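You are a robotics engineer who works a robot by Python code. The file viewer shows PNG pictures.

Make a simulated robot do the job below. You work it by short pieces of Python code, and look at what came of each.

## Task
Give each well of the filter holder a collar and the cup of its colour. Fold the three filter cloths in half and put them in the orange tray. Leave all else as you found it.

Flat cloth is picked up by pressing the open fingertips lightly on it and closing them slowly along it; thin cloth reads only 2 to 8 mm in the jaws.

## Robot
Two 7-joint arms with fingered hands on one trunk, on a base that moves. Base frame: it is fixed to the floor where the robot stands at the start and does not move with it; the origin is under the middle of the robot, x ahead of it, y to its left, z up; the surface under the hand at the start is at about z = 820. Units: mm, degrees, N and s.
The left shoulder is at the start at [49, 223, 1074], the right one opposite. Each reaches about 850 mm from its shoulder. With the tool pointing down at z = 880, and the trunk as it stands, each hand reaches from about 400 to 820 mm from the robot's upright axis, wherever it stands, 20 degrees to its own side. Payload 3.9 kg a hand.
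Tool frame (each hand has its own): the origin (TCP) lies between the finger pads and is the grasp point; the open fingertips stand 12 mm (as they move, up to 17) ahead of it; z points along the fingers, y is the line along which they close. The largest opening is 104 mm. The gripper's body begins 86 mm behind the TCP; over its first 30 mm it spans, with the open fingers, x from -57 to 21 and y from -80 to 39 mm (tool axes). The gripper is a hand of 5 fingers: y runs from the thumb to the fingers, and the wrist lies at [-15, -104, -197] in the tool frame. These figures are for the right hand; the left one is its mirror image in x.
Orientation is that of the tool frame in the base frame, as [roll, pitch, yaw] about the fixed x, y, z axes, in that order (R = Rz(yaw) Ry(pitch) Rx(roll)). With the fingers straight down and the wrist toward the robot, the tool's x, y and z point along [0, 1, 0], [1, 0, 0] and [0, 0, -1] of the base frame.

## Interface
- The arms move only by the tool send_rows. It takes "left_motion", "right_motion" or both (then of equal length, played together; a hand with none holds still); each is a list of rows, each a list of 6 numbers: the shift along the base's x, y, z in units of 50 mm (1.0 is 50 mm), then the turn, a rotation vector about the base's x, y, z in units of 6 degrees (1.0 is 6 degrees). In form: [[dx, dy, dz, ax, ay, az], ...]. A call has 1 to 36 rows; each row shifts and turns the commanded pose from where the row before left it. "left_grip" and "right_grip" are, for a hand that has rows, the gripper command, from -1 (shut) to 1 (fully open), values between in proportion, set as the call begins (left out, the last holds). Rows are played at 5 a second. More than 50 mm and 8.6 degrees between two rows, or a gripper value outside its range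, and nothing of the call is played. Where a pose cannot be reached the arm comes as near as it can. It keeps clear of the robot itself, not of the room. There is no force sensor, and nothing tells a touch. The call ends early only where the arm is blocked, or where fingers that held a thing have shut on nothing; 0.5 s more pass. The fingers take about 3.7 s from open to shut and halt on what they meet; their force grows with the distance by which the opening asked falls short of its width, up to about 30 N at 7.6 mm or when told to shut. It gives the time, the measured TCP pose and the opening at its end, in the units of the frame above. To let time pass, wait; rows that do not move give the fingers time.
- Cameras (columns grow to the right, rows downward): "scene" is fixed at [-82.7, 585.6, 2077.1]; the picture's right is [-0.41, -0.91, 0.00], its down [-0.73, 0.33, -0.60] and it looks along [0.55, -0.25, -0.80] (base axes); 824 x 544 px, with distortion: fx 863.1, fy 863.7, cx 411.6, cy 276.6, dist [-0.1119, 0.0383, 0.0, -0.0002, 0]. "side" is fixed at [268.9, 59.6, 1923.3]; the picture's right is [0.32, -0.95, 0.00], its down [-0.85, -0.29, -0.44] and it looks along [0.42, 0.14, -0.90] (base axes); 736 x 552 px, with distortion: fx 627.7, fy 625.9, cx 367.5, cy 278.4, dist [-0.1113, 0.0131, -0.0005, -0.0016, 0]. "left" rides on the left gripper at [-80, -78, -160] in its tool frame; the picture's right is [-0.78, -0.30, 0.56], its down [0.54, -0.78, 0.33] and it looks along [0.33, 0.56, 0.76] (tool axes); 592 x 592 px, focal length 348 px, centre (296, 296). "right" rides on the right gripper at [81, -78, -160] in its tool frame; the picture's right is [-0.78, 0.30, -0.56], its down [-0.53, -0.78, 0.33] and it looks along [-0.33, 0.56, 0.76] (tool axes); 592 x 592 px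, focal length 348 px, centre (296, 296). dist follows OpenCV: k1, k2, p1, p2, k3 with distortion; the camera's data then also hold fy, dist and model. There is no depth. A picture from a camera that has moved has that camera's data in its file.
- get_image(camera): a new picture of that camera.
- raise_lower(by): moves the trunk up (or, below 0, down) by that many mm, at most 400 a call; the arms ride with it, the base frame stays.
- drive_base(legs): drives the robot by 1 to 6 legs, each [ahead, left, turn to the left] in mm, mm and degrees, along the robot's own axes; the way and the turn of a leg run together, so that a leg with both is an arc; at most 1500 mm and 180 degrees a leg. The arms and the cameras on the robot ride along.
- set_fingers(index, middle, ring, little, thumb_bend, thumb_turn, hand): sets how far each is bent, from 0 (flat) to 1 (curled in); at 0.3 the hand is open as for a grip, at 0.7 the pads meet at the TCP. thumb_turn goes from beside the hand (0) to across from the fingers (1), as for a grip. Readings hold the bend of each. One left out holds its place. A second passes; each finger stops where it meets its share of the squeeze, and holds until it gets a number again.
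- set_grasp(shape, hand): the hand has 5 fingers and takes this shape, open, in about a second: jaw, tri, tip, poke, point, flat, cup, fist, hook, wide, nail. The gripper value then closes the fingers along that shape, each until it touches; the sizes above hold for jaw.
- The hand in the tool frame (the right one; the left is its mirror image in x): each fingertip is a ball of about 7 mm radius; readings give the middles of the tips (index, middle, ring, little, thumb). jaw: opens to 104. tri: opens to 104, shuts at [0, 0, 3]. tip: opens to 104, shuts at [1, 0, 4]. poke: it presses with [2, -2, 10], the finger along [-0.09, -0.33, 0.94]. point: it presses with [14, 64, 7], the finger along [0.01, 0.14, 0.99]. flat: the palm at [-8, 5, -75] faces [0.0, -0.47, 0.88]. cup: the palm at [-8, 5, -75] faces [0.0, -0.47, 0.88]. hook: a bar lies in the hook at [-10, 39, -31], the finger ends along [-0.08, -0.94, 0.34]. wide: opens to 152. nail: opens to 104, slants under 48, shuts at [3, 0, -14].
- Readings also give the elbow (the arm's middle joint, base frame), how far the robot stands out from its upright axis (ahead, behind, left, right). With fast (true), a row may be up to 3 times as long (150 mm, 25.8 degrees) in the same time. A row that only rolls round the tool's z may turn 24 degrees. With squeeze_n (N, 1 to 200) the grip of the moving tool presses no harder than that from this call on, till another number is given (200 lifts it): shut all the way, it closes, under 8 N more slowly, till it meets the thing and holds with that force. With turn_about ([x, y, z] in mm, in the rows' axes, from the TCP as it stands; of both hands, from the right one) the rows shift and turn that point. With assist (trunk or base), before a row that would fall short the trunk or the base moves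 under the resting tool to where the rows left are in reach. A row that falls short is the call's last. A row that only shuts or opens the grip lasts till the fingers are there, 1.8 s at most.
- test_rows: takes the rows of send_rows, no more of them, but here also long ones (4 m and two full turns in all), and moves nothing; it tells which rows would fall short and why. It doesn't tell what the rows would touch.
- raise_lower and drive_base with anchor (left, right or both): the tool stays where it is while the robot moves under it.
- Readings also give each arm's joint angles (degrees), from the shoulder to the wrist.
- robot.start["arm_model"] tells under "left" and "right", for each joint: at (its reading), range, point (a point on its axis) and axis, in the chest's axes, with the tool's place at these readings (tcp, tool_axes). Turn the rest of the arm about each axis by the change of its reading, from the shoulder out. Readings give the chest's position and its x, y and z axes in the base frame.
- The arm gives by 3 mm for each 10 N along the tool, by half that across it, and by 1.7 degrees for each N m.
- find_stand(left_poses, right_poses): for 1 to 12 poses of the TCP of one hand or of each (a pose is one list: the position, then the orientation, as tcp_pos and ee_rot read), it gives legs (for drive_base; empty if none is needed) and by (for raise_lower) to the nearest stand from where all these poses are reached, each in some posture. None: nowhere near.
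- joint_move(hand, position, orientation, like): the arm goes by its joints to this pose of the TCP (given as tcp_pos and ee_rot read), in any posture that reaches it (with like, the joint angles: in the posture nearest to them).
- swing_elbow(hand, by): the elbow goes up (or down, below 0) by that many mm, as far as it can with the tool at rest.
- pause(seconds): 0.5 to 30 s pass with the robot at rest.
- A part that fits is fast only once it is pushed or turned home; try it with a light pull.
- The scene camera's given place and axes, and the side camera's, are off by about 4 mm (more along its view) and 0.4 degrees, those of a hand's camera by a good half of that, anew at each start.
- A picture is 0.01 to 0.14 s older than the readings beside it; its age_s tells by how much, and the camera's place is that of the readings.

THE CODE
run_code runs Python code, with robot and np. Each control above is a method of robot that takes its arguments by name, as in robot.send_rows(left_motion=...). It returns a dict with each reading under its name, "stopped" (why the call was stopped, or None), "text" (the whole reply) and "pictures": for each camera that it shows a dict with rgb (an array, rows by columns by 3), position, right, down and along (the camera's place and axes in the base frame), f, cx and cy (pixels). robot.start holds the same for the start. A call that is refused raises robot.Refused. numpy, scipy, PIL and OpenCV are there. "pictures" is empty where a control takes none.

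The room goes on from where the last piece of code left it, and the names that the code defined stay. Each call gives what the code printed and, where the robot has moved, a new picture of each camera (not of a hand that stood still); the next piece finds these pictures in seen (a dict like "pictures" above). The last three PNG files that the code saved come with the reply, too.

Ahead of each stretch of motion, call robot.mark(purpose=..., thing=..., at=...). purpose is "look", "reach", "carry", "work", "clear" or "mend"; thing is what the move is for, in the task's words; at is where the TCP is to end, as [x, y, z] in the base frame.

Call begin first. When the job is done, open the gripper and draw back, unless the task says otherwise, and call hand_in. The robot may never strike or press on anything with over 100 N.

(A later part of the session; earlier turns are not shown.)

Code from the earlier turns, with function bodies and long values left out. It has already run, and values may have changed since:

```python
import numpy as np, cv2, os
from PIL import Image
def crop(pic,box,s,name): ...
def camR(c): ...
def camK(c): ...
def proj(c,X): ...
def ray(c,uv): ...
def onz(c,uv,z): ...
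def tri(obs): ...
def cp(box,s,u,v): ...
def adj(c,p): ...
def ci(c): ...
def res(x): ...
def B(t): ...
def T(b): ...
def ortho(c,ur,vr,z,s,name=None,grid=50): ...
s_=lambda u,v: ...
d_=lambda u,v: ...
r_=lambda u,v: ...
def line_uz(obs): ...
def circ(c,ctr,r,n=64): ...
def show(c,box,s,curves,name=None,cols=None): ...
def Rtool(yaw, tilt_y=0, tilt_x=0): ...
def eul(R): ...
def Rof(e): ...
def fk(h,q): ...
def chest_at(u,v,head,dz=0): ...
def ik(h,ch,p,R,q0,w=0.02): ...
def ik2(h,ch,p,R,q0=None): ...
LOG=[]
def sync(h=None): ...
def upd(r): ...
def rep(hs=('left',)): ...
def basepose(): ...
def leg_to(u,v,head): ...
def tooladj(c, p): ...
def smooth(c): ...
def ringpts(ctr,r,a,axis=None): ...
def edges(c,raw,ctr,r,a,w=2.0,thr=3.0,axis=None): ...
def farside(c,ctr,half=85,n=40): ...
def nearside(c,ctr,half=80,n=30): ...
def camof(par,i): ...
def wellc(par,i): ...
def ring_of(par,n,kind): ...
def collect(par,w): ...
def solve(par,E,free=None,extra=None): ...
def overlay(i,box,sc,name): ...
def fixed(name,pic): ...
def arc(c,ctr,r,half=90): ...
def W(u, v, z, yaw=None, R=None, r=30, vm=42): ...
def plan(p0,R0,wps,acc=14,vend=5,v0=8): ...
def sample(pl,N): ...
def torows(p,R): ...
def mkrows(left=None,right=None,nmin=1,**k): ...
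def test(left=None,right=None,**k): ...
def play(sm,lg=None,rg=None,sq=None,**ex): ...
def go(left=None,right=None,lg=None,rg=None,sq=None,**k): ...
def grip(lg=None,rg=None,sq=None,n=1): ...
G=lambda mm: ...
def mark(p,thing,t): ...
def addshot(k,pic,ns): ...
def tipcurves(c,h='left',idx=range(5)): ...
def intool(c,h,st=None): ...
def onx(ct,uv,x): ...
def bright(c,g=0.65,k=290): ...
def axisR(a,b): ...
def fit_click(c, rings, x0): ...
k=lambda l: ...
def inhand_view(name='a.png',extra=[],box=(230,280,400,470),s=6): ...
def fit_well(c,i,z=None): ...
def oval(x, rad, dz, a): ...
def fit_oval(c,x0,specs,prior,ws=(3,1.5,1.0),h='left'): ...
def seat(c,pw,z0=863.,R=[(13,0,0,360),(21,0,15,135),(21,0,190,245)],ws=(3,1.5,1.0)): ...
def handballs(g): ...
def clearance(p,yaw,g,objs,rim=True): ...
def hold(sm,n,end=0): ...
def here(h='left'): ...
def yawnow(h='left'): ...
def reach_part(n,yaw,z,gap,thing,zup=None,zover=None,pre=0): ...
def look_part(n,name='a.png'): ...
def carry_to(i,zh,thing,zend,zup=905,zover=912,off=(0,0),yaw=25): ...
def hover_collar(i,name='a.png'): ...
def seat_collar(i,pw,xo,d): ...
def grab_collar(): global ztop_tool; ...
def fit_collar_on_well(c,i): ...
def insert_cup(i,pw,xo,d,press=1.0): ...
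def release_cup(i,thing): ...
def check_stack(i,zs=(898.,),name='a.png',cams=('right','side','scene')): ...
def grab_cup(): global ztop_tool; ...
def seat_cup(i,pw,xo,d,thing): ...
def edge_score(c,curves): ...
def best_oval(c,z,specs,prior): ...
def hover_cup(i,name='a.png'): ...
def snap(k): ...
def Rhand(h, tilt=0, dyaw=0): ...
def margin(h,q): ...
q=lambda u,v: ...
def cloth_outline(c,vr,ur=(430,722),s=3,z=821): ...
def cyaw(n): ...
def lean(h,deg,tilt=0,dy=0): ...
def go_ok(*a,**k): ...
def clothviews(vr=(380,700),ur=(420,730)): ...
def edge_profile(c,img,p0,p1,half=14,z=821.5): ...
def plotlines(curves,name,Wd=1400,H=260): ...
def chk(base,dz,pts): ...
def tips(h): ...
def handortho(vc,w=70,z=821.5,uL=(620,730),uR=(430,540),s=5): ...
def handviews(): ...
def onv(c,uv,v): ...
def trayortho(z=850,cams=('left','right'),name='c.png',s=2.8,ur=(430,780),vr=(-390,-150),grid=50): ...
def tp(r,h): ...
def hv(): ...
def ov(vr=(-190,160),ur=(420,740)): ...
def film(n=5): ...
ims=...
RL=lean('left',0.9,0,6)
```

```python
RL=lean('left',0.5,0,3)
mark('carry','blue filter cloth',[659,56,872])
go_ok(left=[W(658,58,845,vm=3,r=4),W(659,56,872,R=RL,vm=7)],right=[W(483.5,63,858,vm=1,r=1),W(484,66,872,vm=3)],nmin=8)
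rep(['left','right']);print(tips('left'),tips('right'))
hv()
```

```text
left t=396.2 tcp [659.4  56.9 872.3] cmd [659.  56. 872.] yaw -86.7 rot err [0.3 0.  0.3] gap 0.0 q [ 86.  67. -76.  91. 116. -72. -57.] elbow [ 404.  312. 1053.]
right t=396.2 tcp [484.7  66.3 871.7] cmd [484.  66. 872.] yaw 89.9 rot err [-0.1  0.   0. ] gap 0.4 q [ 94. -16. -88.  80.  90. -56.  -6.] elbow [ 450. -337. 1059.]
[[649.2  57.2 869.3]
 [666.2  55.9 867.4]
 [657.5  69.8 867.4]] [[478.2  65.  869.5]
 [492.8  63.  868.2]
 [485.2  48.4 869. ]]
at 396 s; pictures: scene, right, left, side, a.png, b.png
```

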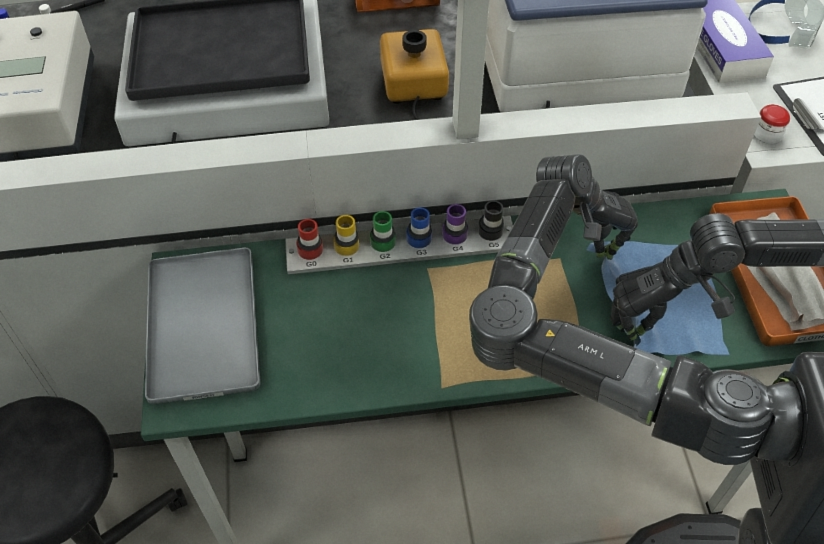

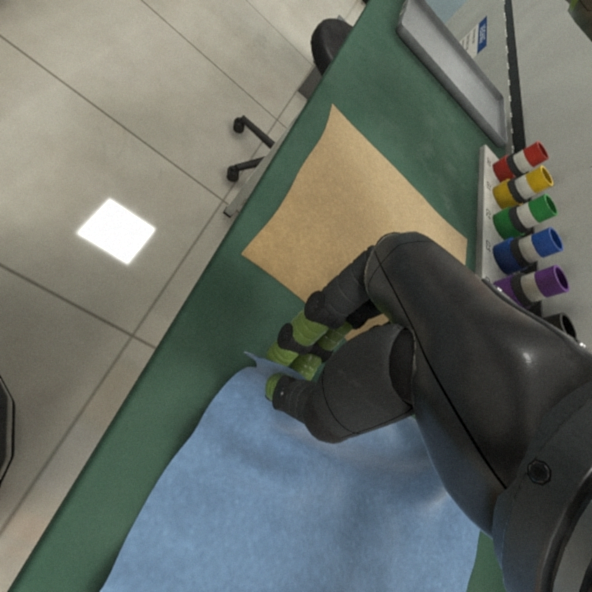

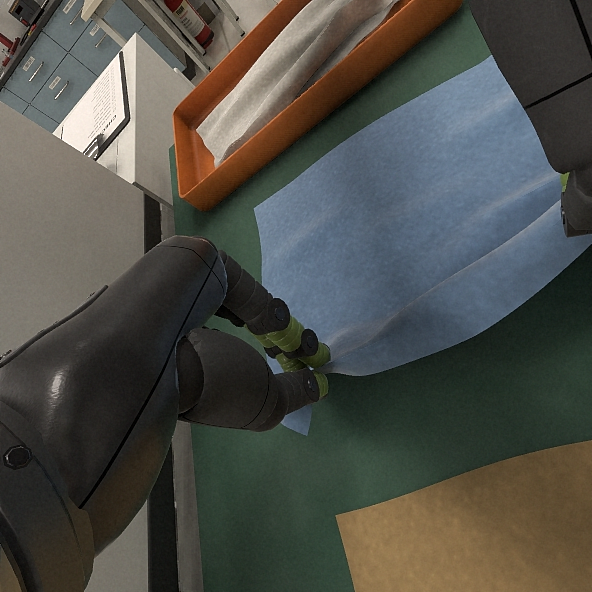

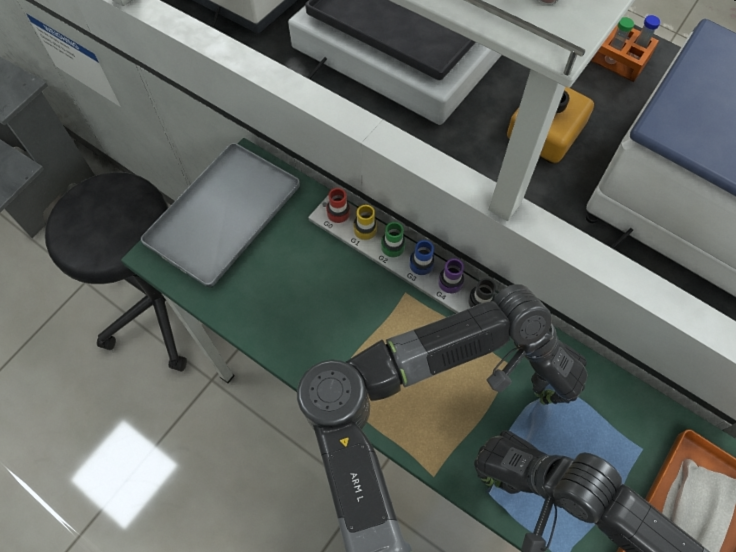

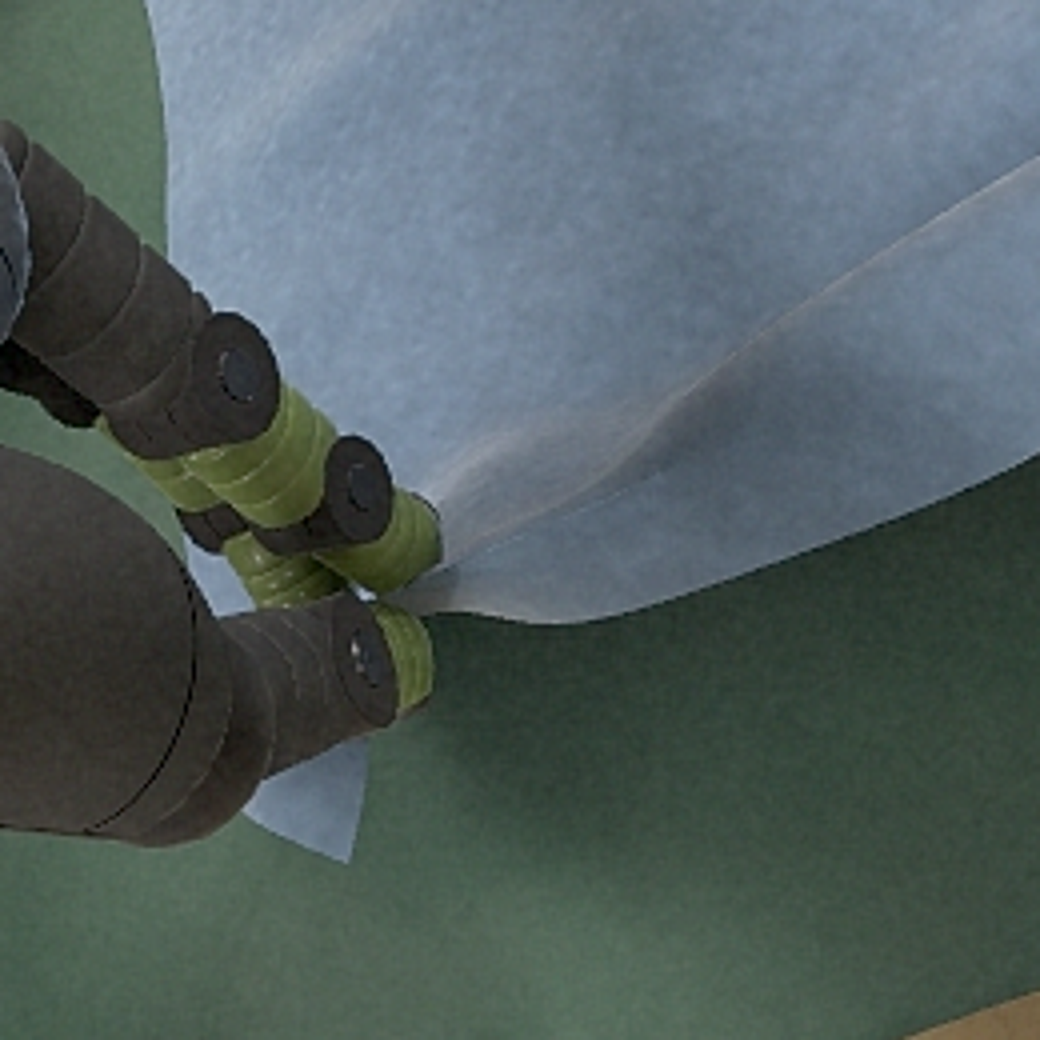

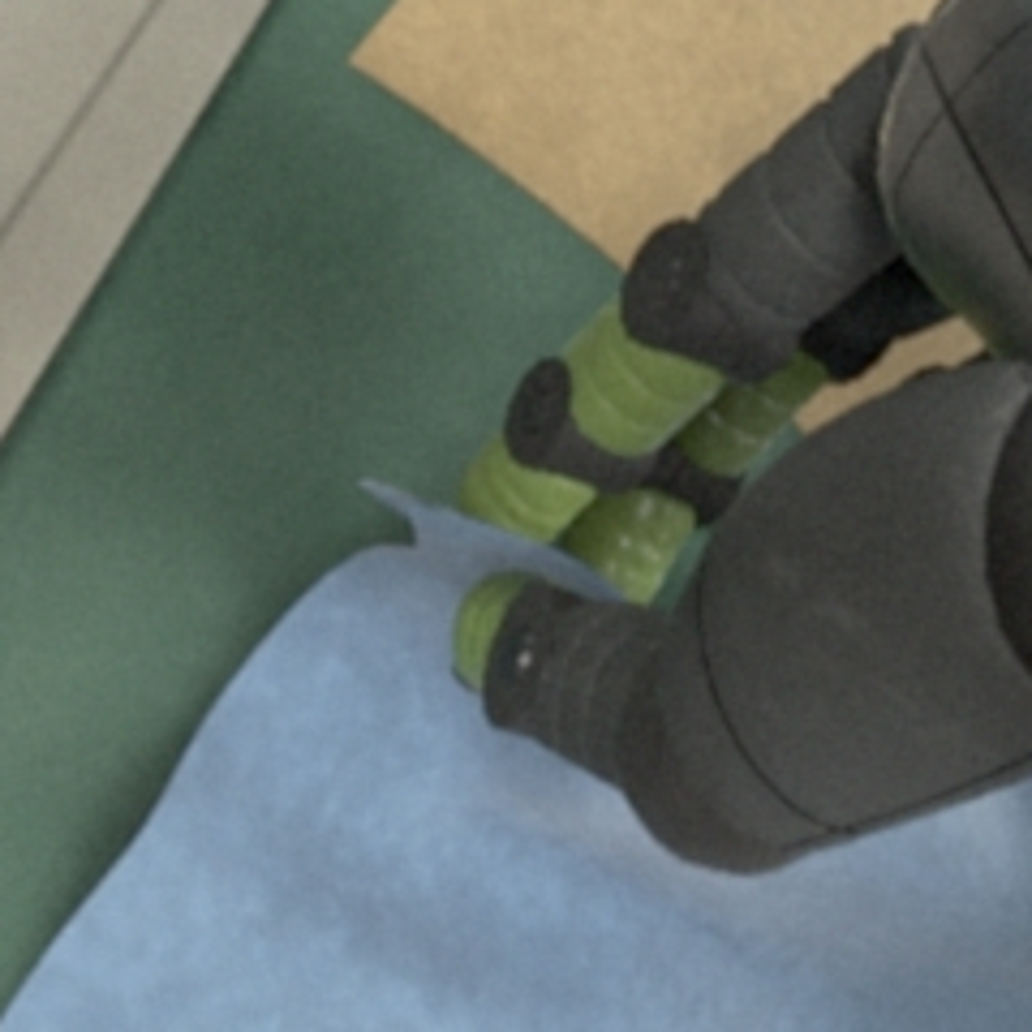

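```python
RL=lean('left',0);RR=lean('right',0)
mark('carry','blue filter cloth',[692,-120,1100])
sm=mkrows(left=[W(664,30,940,r=50,vm=18),W(678,-50,1045,R=RL,r=40,vm=22),W(690,-110,1100,vm=16)],right=[W(487,37,940,r=50,vm=18),W(499,-43,1045,R=RR,r=40,vm=22),W(511,-103,1100,vm=16)],acc=6)
t=robot.test_rows(**{h+'_motion':torows(*s) for h,s in sm.items()});print(t['text'][:400])
try: play(sm)
except RuntimeError: pass
rep(['left','right']);print(tips('left'),tips('right'))
```

```text
every row is in reach
left fingertips at the last pose, as now bent (base frame): [[619.0, -303.0, 1097.0], [634.0, -310.0, 1095.0], [653.0, -310.0, 1166.0], [665.0, -312.0, 1171.0], [631.0, -294.0, 1095.0]]
right fingertips at the last pose, as now bent (base frame): [[451.0, -248.0, 1098.0], [466.0, -253.0, 1097.0], [481.0, -260.0, 1166.0], [492.0, -263.0, 1170.0], [454.0, -264.0, 1097.0]]
left t=399.9 tcp [ 690.  -110.1 1100.1] cmd [ 690. -110. 1100.] yaw -89.7 rot err [-0.1  0.1  0.3] gap 0.0 q [112.  35. -72.  68. 117. -90. -37.] elbow [ 504.  172. 1154.]
right t=399.9 tcp [ 511.4 -103.4 1100.3] cmd [ 511. -103. 1100.] yaw 89.8 rot err [-0.2  0.2 -0.2] gap 0.4 q [120.   9. -77.  86. 123. -72. -18.] elbow [ 416. -475. 1205.]
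[[ 679.9 -109.2 1097.1]
 [ 696.8 -111.3 1095.2]
 [ 688.9  -97.1 1095.2]] [[ 504.9 -104.7 1098.1]
 [ 519.5 -106.6 1096.8]
 [ 511.8 -121.3 1097.5]]
at 400 s; pictures: scene, right, left, side
```

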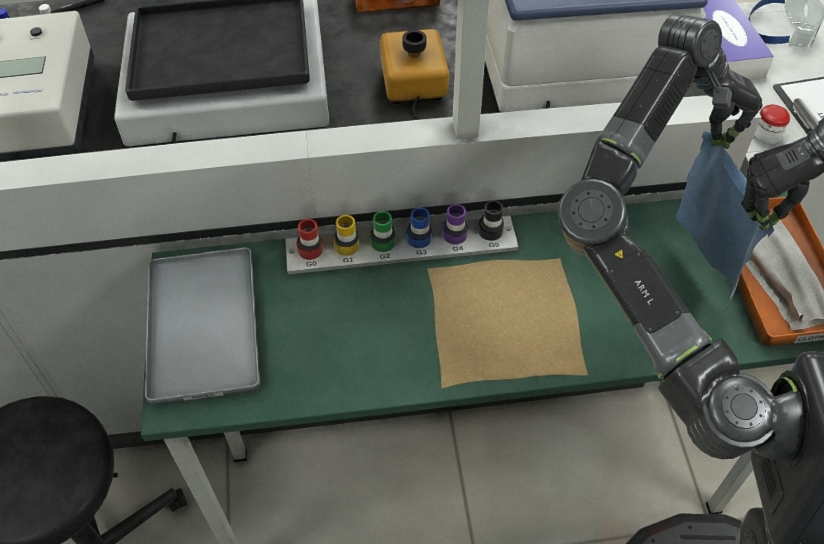

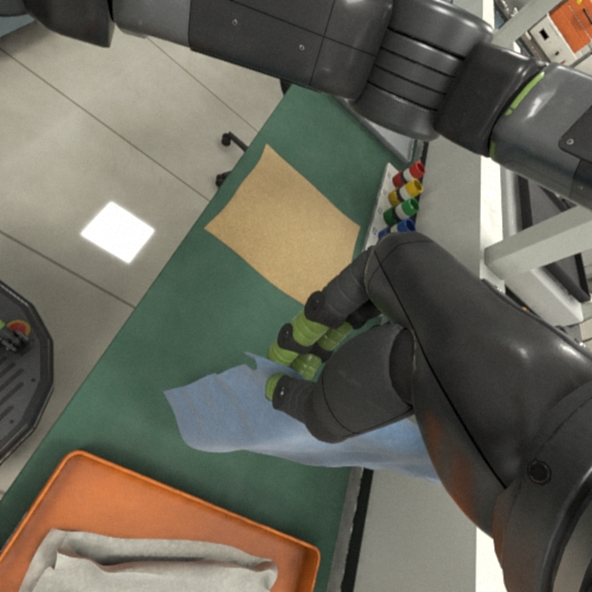

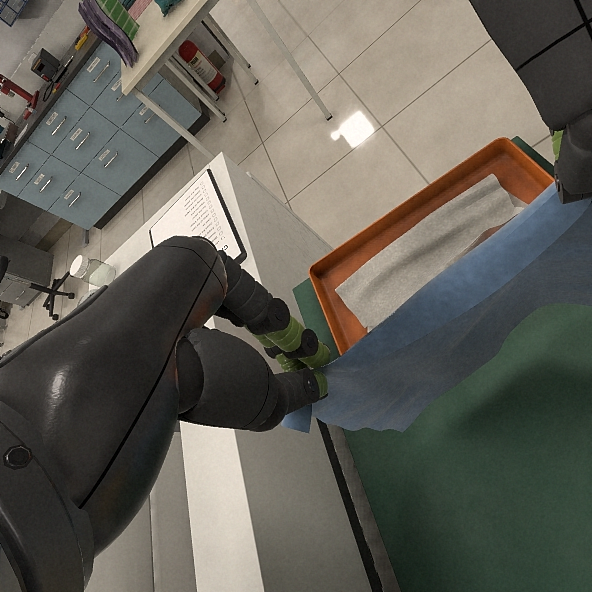

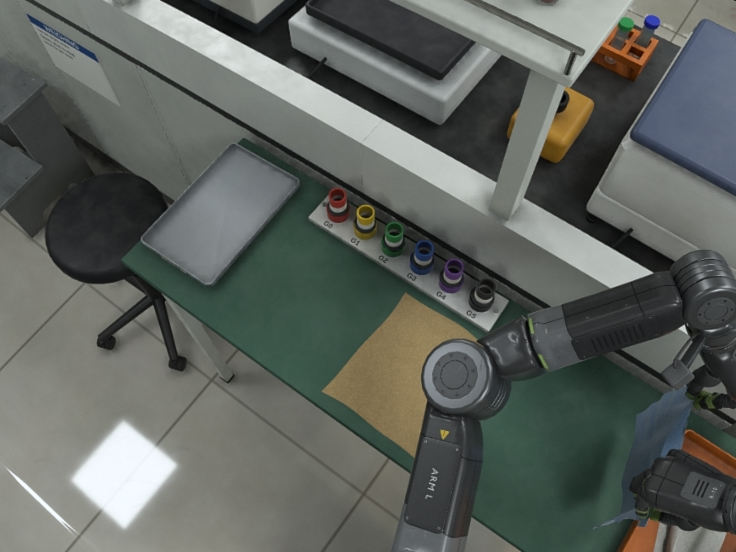

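```python
cs={k:snap(k) for k in ('scene','side','left','right')}
crop(bright(cs['scene'],0.8,220),(660,110,800,320),5,'a.png')
crop(bright(cs['side'],0.8,220),(580,370,736,552),6,'b.png')
for name,obs in (('near',[('scene',(731,299)),('side',(595,527)),('right',(163,391))]),('far',[('scene',(677,219)),('side',(635,417)),('left',(404,431))])):
    try:
        print(name,tri([(cs[k],p) for k,p in obs]))
    except Exception as e: print(e)
trayortho(826,cams=('left','right','scene'),s=2.2)
```

```text
near (array([ 439.8, -248.3,  910.7]), array([ 1.9,  3. , -1.9,  5.2,  5.1,  1. ]))
far (array([ 658.9, -297.2,  869.1]), array([-1.5, -0.2,  0.5, -1.2,  0.6, -1.2]))
at 402 s; pictures: a.png, b.png, c.png
```

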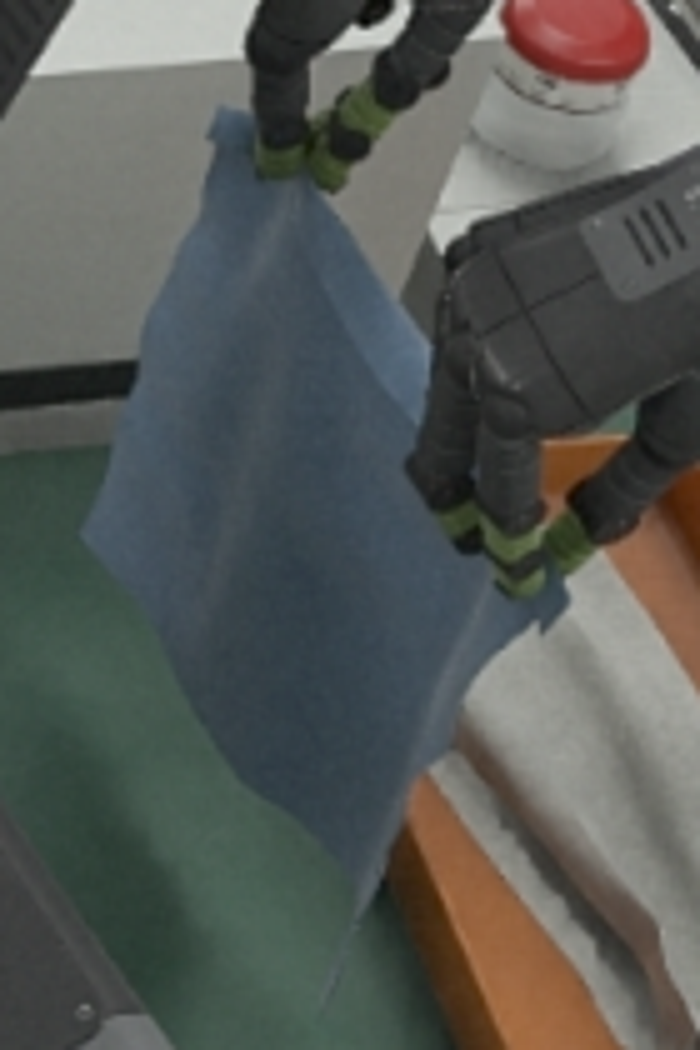

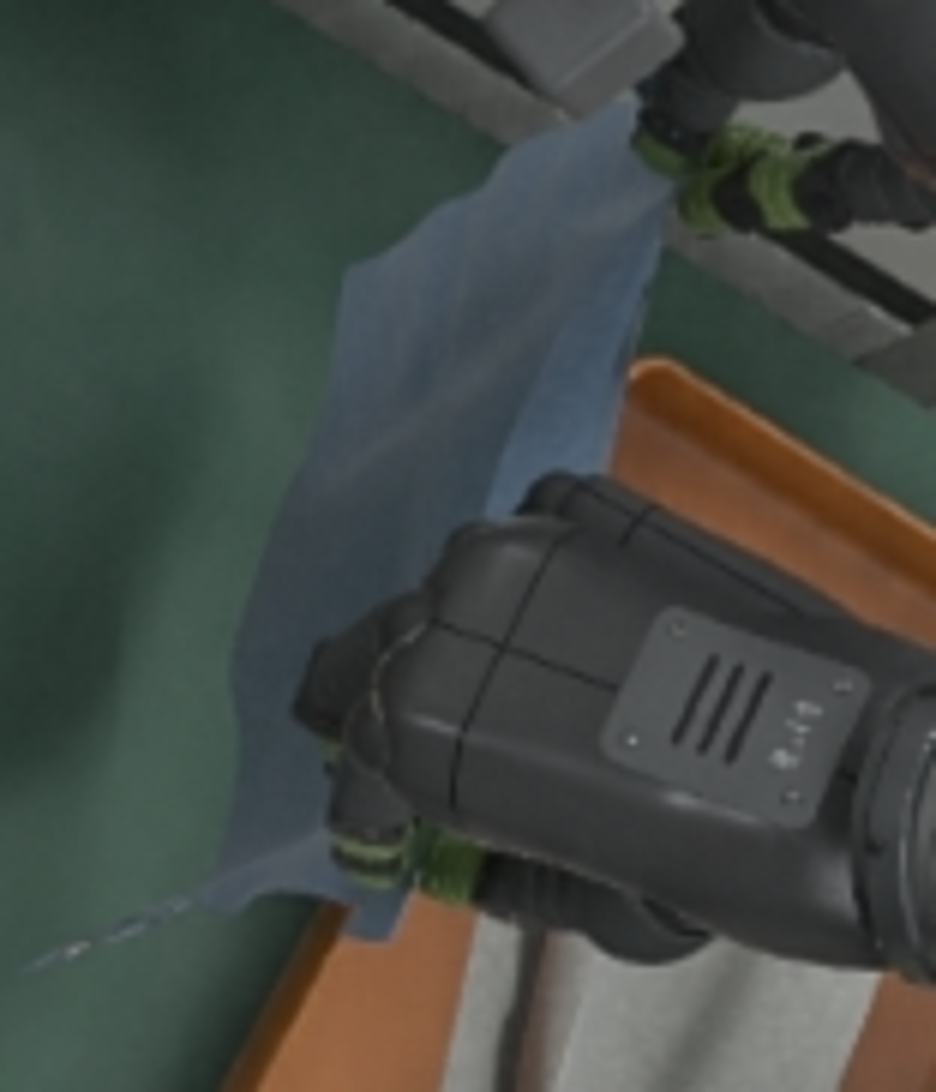

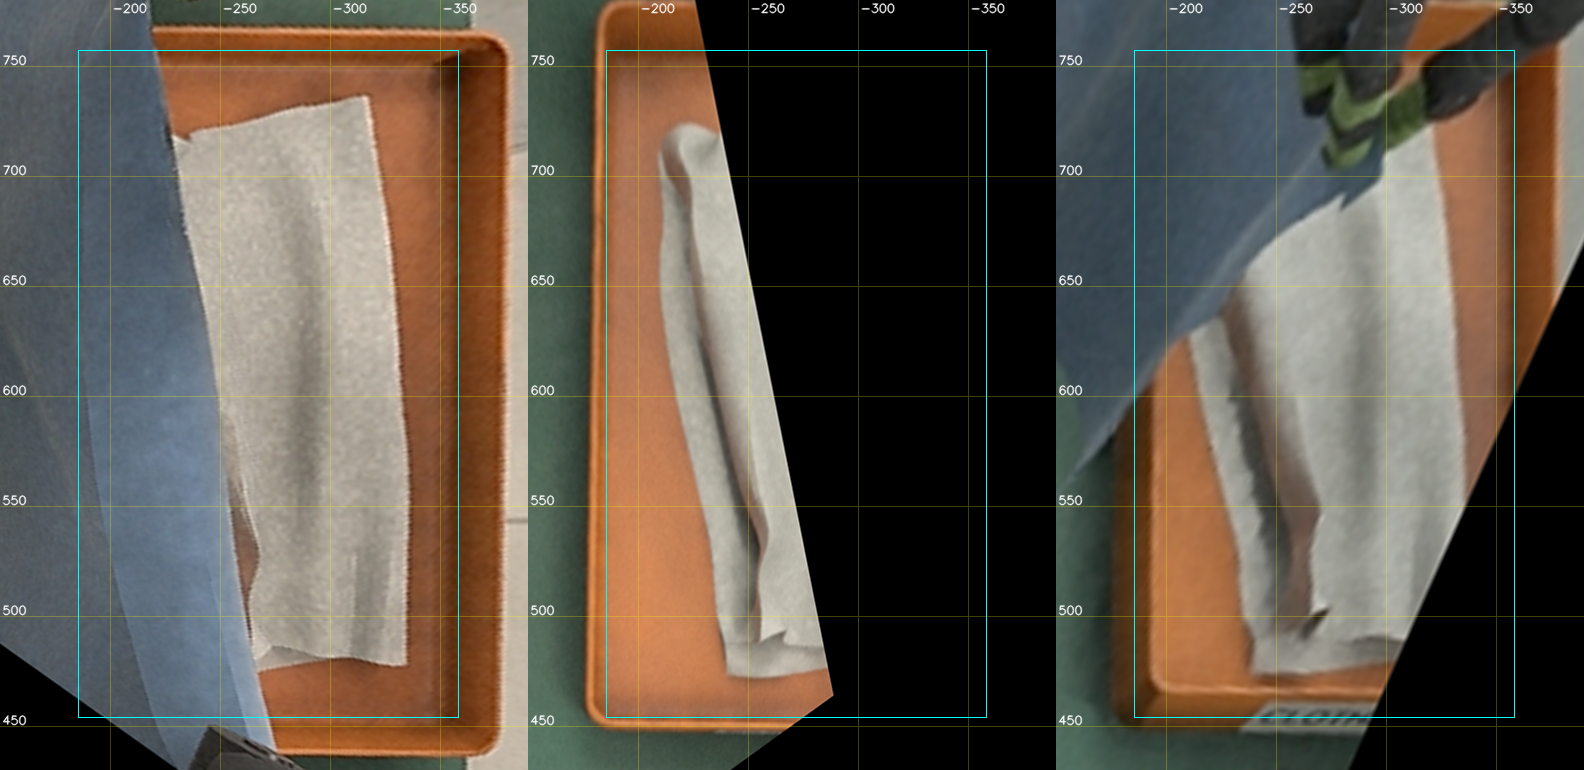

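```python
for name,obs in (('near',[('scene',(724.4,313)),('side',(583.7,532)),('right',(163,391))]),('far',[('scene',(676.4,217.4)),('side',(637.7,415)),('left',(404,431))]),('mid',[('scene',(708.6,267)),('side',(618.5,482))]),('topfar',[('scene',(701.6,138)),('left',(308,433))])):
    X,e=tri([(cs[k],p) for k,p in obs]);print(name,T(X),e)
crop(bright(cs['right'],0.8,270),(140,330,460,500),3.5,'a.png')
crop(bright(cs['left'],0.8,270),(260,160,592,460),3.2,'b.png')
for i in range(98,130):
    r=LOG[i];print(i,T(r['left_tcp_pos']),T(r['right_tcp_pos']),r['left_finger_gap'],r['right_finger_gap'])
```

```text
near [ 493.6 -103.5  878.8] [-0.  -0.1  0.1 -0.4 -0.3 -0.1]
far [716.2 -90.6 875.9] [-0.4 -0.6 -1.4 -0.1 -0.3 -0.8]
mid [ 599.9 -117.   867.2] [ 0.6  0.3 -0.2 -0.6]
topfar [ 700.8  -74.5 1094.9] [-0.5 -0.3  0.1 -0.1]
98 [668.3 606.4 831.5] [485.9 628.  831.4] 2.8 11.1
99 [668.4 595.5 889.8] [486.1 597.1 889.4] 1.2 4.4
100 [ 671.2  491.2 1096.4] [ 485.   490.5 1082.8] 1.2 4.3
101 [ 695.  -209.7 1066. ] [ 508.4 -209.2 1054.4] 1.2 4.3
102 [ 694.8 -337.9  918.8] [ 507.5 -337.2  908.8] 1.2 4.3
103 [ 694.4 -225.9  866. ] [ 507.3 -236.6  869.7] 1.2 4.3
104 [ 692.6 -233.   846.1] [ 506.8 -244.6  848.6] 1.2 4.3
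105 [ 693.  -215.7  841. ] [ 507.3 -222.3  843.1] 1.2 4.2
106 [ 693.1 -228.8  842.9] [ 507.8 -230.4  842.7] 27.2 26.7
107 [ 692.6 -227.6  836.7] [ 507.8 -231.2  837.8] 27.3 26.9
108 [ 692.  -237.5  834.8] [ 507.9 -247.   837.5] 33.3 57.9
109 [ 691.7 -237.6  852.4] [ 508.2 -247.2  845.3] 44.3 58.3
110 [ 690.  -231.1  836.9] [ 506.5 -231.8  836.7] 13.6 37.0
111 [ 690.9 -260.4  836.7] [ 506.1 -244.2  836.7] 15.1 36.3
112 [ 691.  -260.2  844.6] [ 506.7 -245.7  844. ] 12.4 37.2
113 [ 689.  -235.7  844.8] [ 506.6 -236.6  844.1] 33.5 37.2
114 [ 686.7 -233.6  838.1] [ 507.7 -236.4  836.4] 34.6 37.4
115 [ 686.7 -242.8  836.2] [ 508.2 -244.6  835.5] 12.3 14.4
116 [ 686.5 -243.8  835.7] [ 508.6 -245.   835.8] 3.7 5.7
117 [ 687.6 -251.2  880.8] [ 508.  -252.   879.9] 1.8 5.6
118 [ 687.8 -241.5  846.3] [ 507.6 -242.7  840.4] 1.8 5.6
119 [ 687.7 -241.3  846.4] [ 508.2 -239.6  844.7] 1.8 30.2
120 [ 687.7 -241.3  846.6] [ 510.3 -232.6  842.9] 1.8 29.6
121 [ 687.3 -241.4  846.4] [ 512.5 -232.3  836.4] 1.8 30.4
122 [ 687.7 -241.1  846.5] [ 513.6 -242.4  834.7] 1.8 15.4
123 [ 687.6 -241.1  846.5] [ 513.6 -243.3  836.1] 1.8 3.4
124 [ 688.2 -261.6  885.6] [ 513.2 -262.2  885.5] 1.8 3.0
125 [ 692.6 -198.5 1076.5] [ 515.5 -199.5 1075.7] 1.8 2.9
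126 [ 694.3 -345.2  915.9] [ 517.2 -345.8  910.6] 1.8 2.9
127 [ 692.2 -255.4  851.1] [ 515.1 -274.8  851. ] 1.8 2.9
128 [ 690.5 -235.2  843.8] [ 513.7 -253.1  844.4] 1.8 2.9
129 [ 688.2 -234.2  881.5] [ 511.7 -246.7  880.9] 35.3 35.5
at 402 s; pictures: a.png, b.png
```

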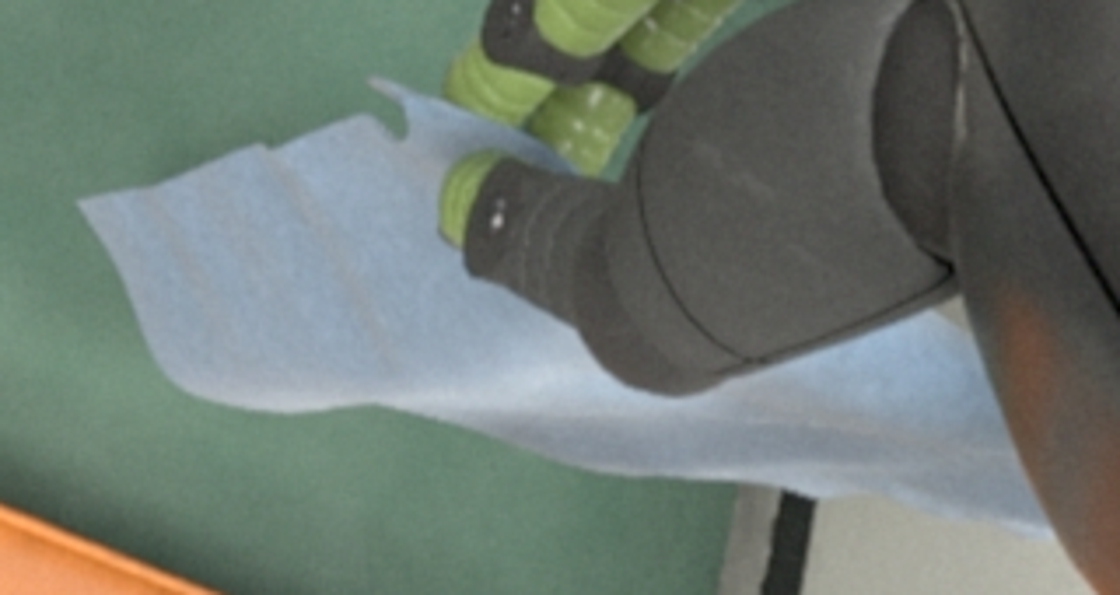

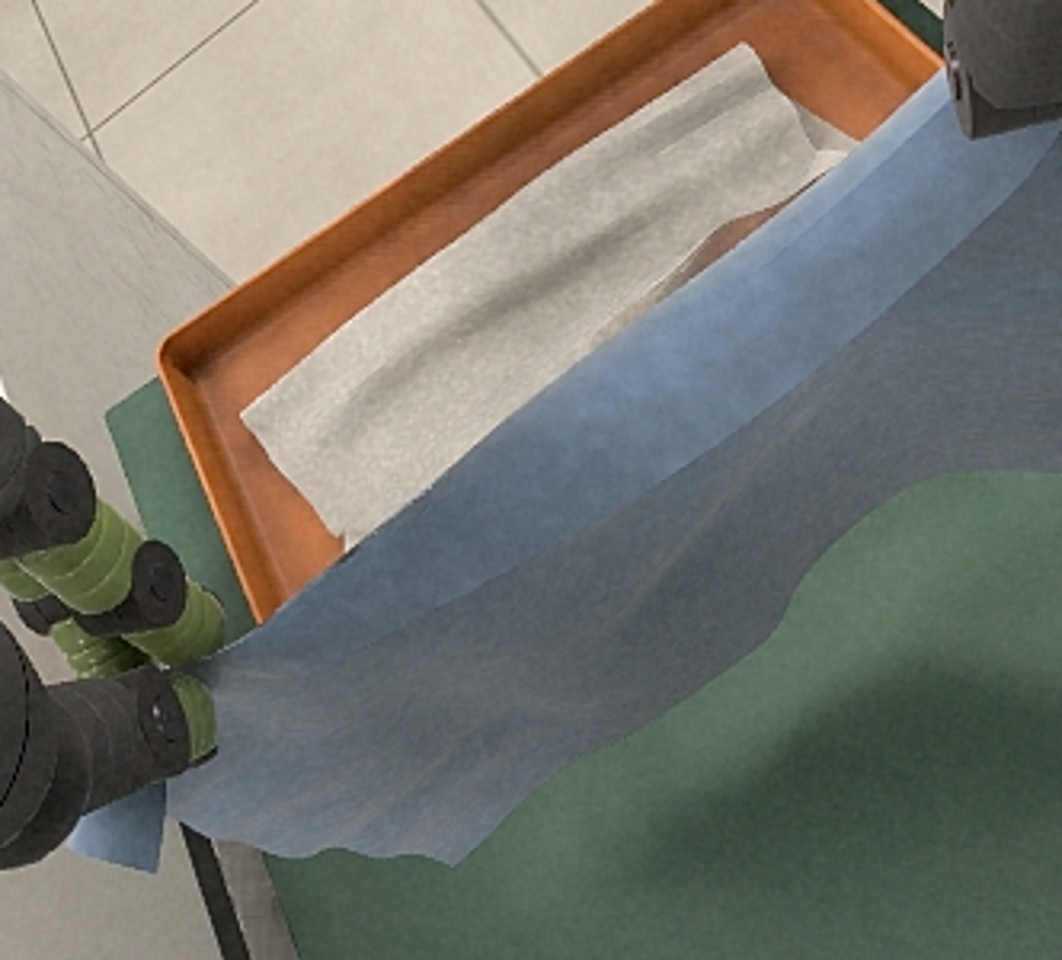

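```python
oL,oR=-6.5,10
def PP(pts,uL=690,uR=511):
    return dict(left=[W(uL,v+oL,z,**k) for v,z,k in pts],right=[W(uR,v+oR,z,**k) for v,z,k in pts])
mark('carry','blue filter cloth',[690,-216,1066])
go_ok(**PP([(-200,1102,dict(r=25,vm=14)),(-210,1068,dict(vm=8))]),acc=3,v0=3,vend=3)
rep(['left','right'])
cs={k:snap(k) for k in ('scene','side','left','right')}
crop(bright(cs['scene'],0.8,220),(684,110,824,350),4.5,'a.png')
Image.fromarray(np.hstack([bright(cs[k],0.8,270)['rgb'] for k in ('left','right')])).resize((1776,888),Image.BICUBIC).save('b.png')
trayortho(830,cams=('left','right','scene'),s=2.2)
```

```text
left t=405.2 tcp [ 690.4 -217.3 1068.7] cmd [ 690.  -216.5 1068. ] yaw -89.7 rot err [-0.1  0.   0.3] gap 0.0 q [111.  23. -76.  65. 114. -81. -33.] elbow [ 524.  104. 1152.]
right t=405.2 tcp [ 510.9 -199.6 1068. ] cmd [ 511. -200. 1068.] yaw 89.9 rot err [-0.2  0.2 -0.1] gap 0.4 q [115.  24. -76.  97. 123. -74. -23.] elbow [ 392. -558. 1169.]
at 405 s; pictures: scene, right, left, side, a.png, b.png, c.png
```

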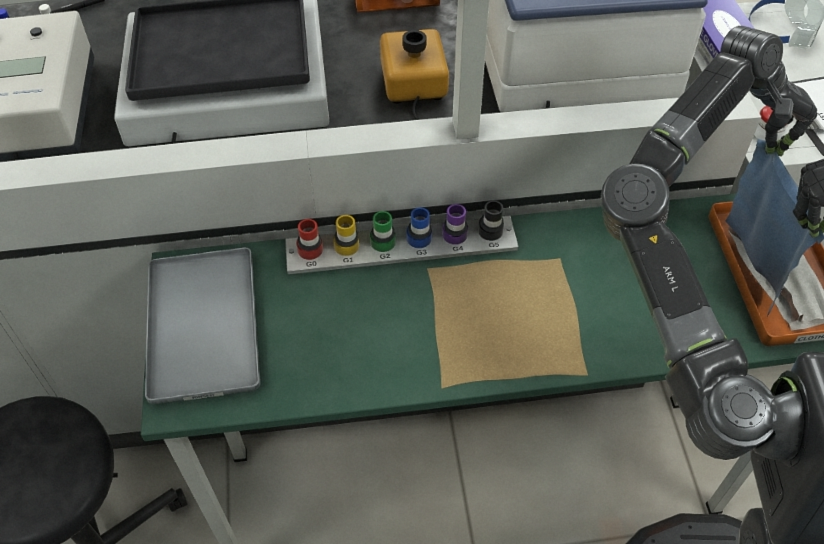

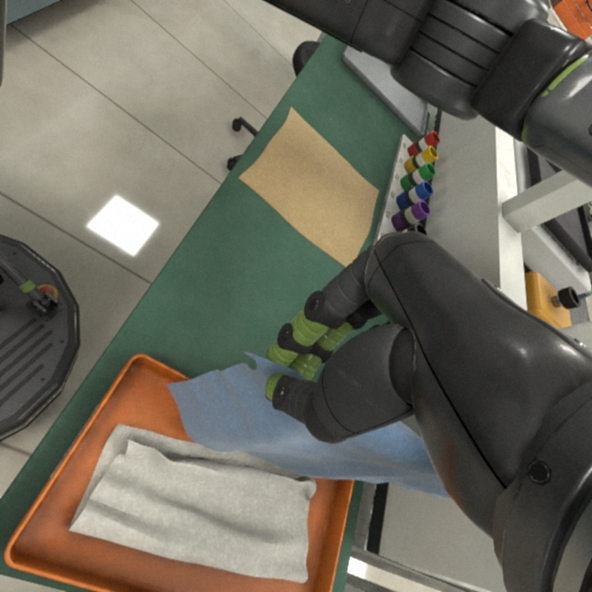

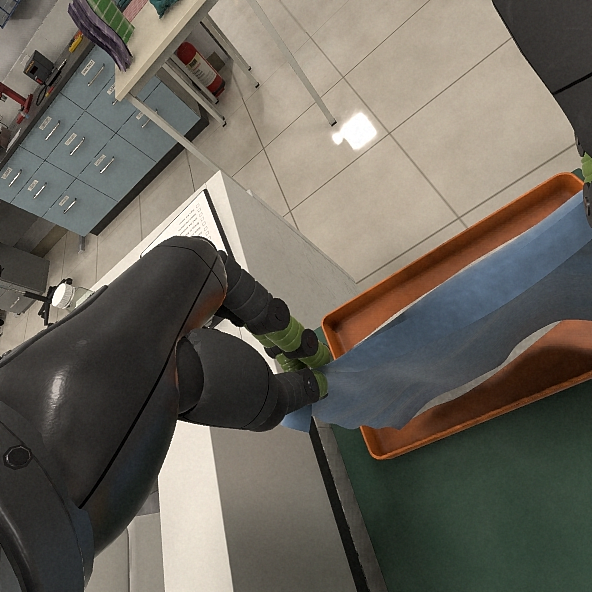

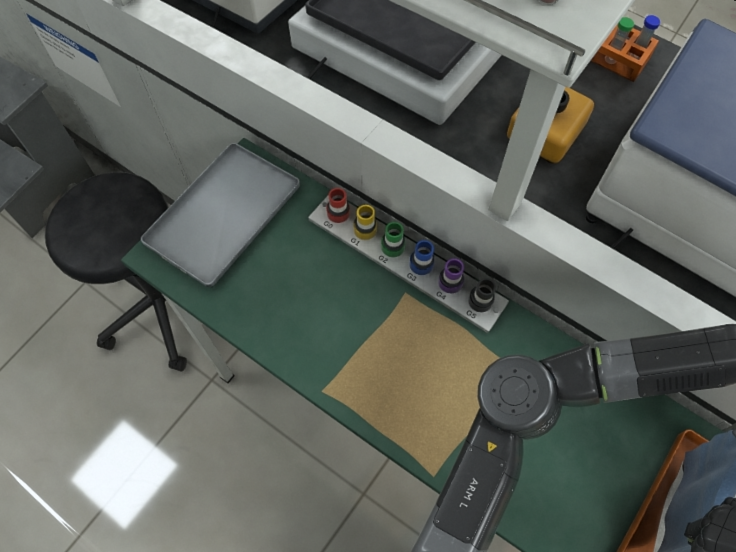

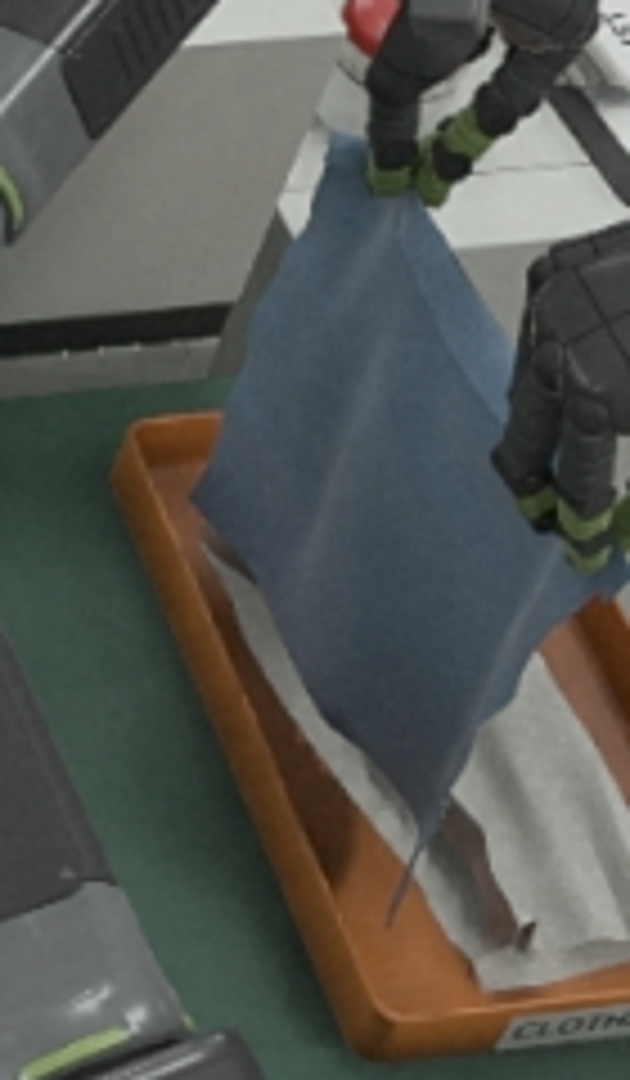

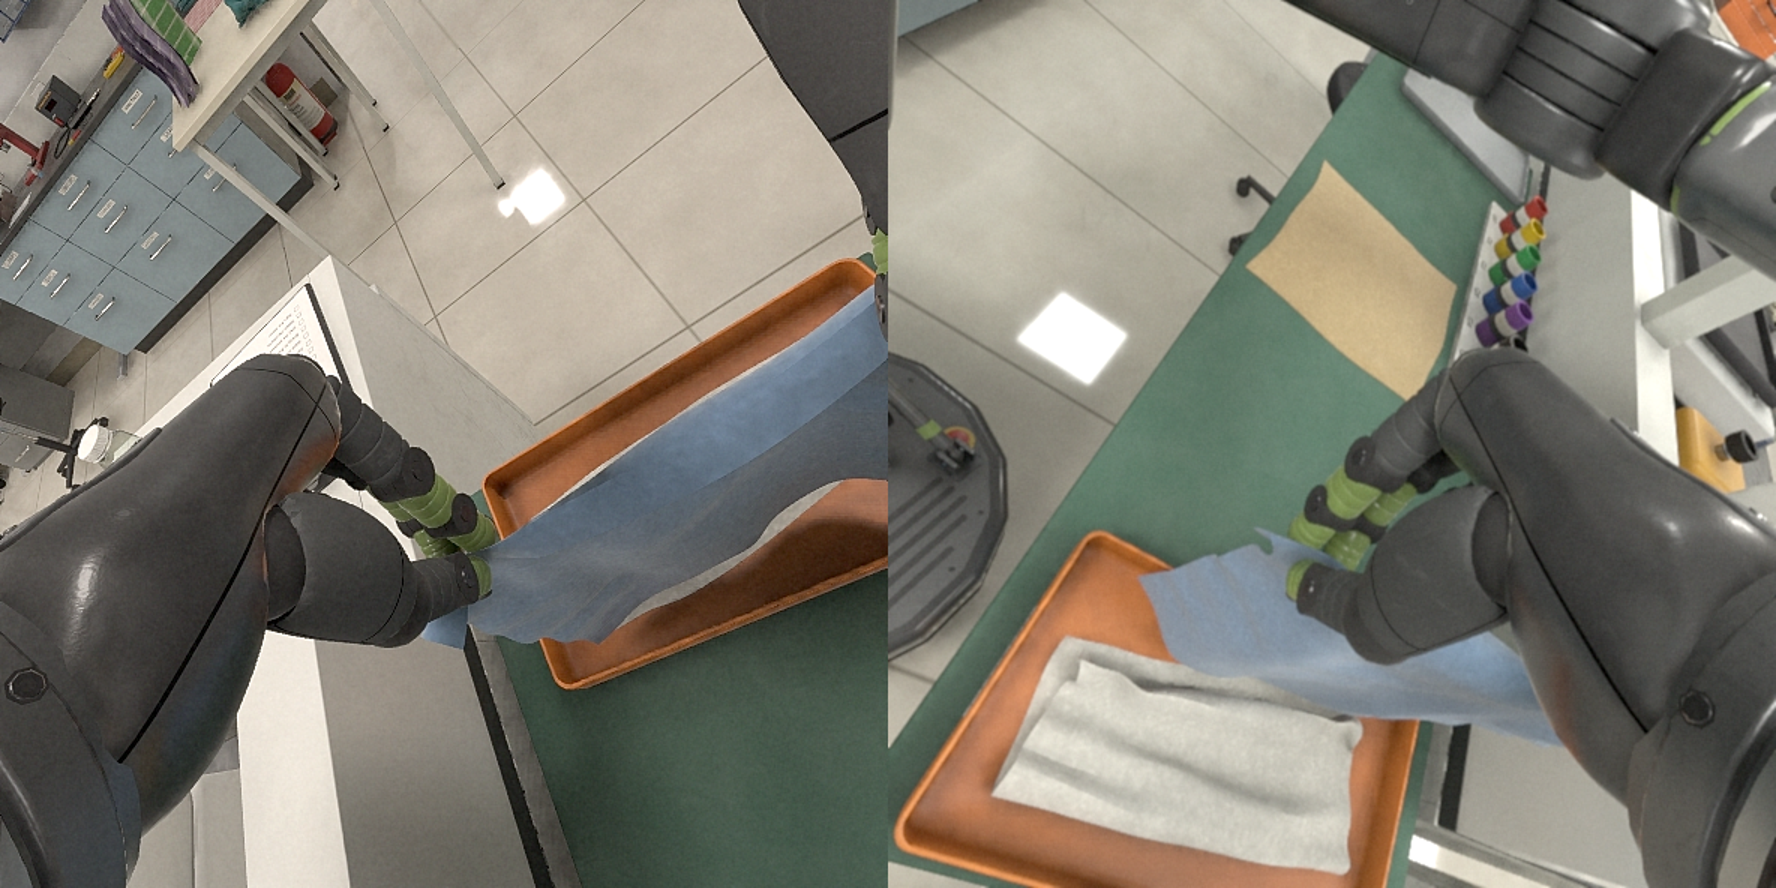

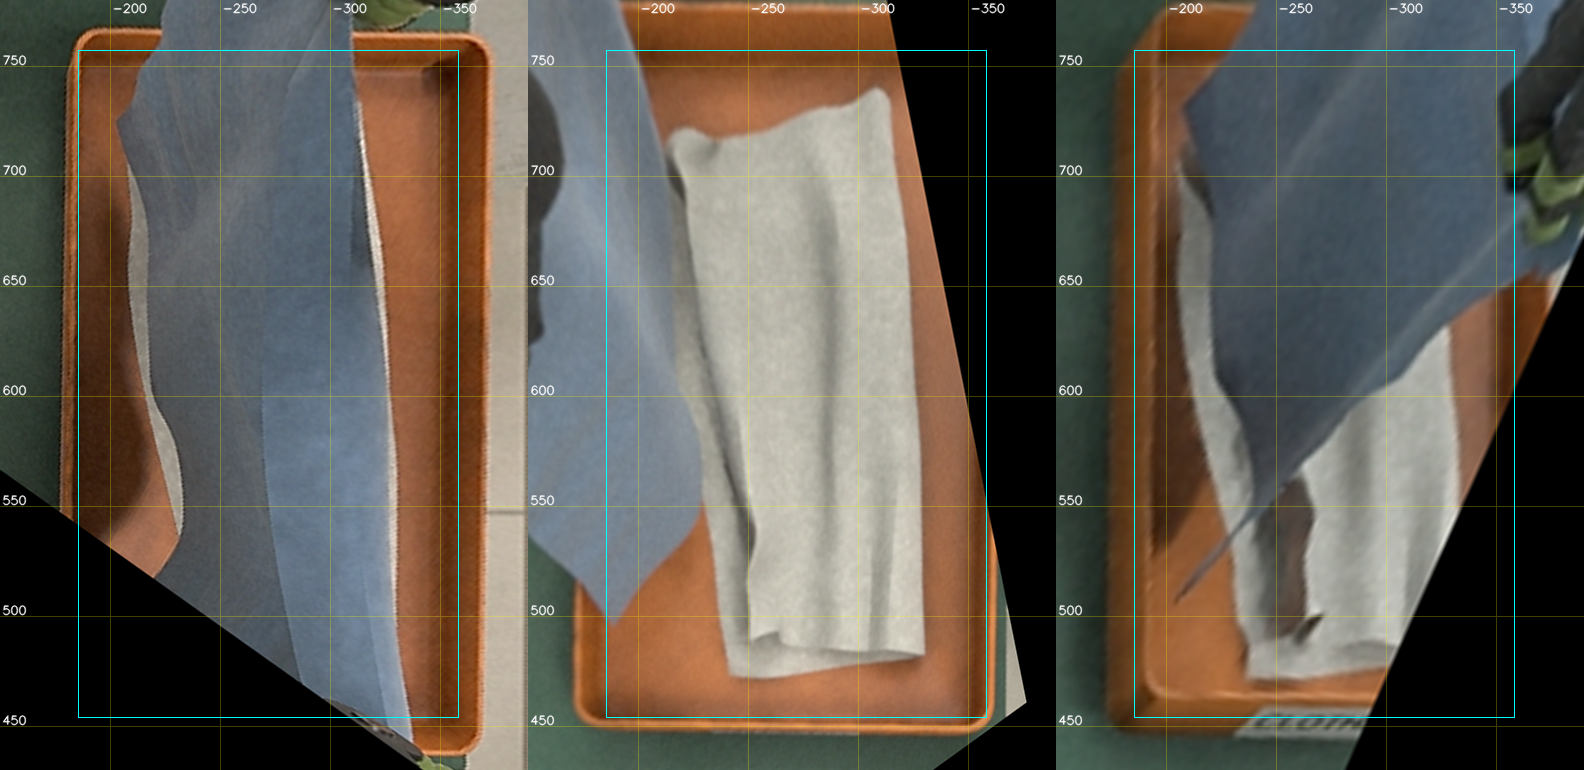

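```python
mark('work','blue filter cloth',[690,-343,925])
go_ok(**PP([(-216,1052,dict(r=10,vm=8)),(-337,925,dict(vm=14))]),acc=4,v0=3,vend=3)
rep(['left','right'])
def trv(z=832):
    cs={k:snap(k) for k in ('scene','side','left','right')}
    crop(bright(cs['scene'],0.8,220),(684,160,824,360),5,'a.png')
    Image.fromarray(np.hstack([bright(cs[k],0.8,270)['rgb'] for k in ('left','right')])).resize((1776,888),Image.BICUBIC).save('b.png')
    trayortho(z,cams=('left','right','scene'),s=2.2)
    return cs
cs=trv()
```

```text
left t=409.8 tcp [ 690.4 -343.5  925. ] cmd [ 690.  -343.5  925. ] yaw -89.7 rot err [ 0.  -0.   0.3] gap 0.0 q [ 99.   7. -82.  57. 106. -65. -33.] elbow [ 535.   13. 1087.]
right t=409.8 tcp [ 510.9 -326.7  924.7] cmd [ 511. -327.  925.] yaw 89.9 rot err [-0.1  0.1 -0.1] gap 0.4 q [ 98.  46. -82. 108. 116. -69. -41.] elbow [ 323. -652. 1082.]
at 410 s; pictures: scene, right, left, side, a.png, b.png, c.png
```

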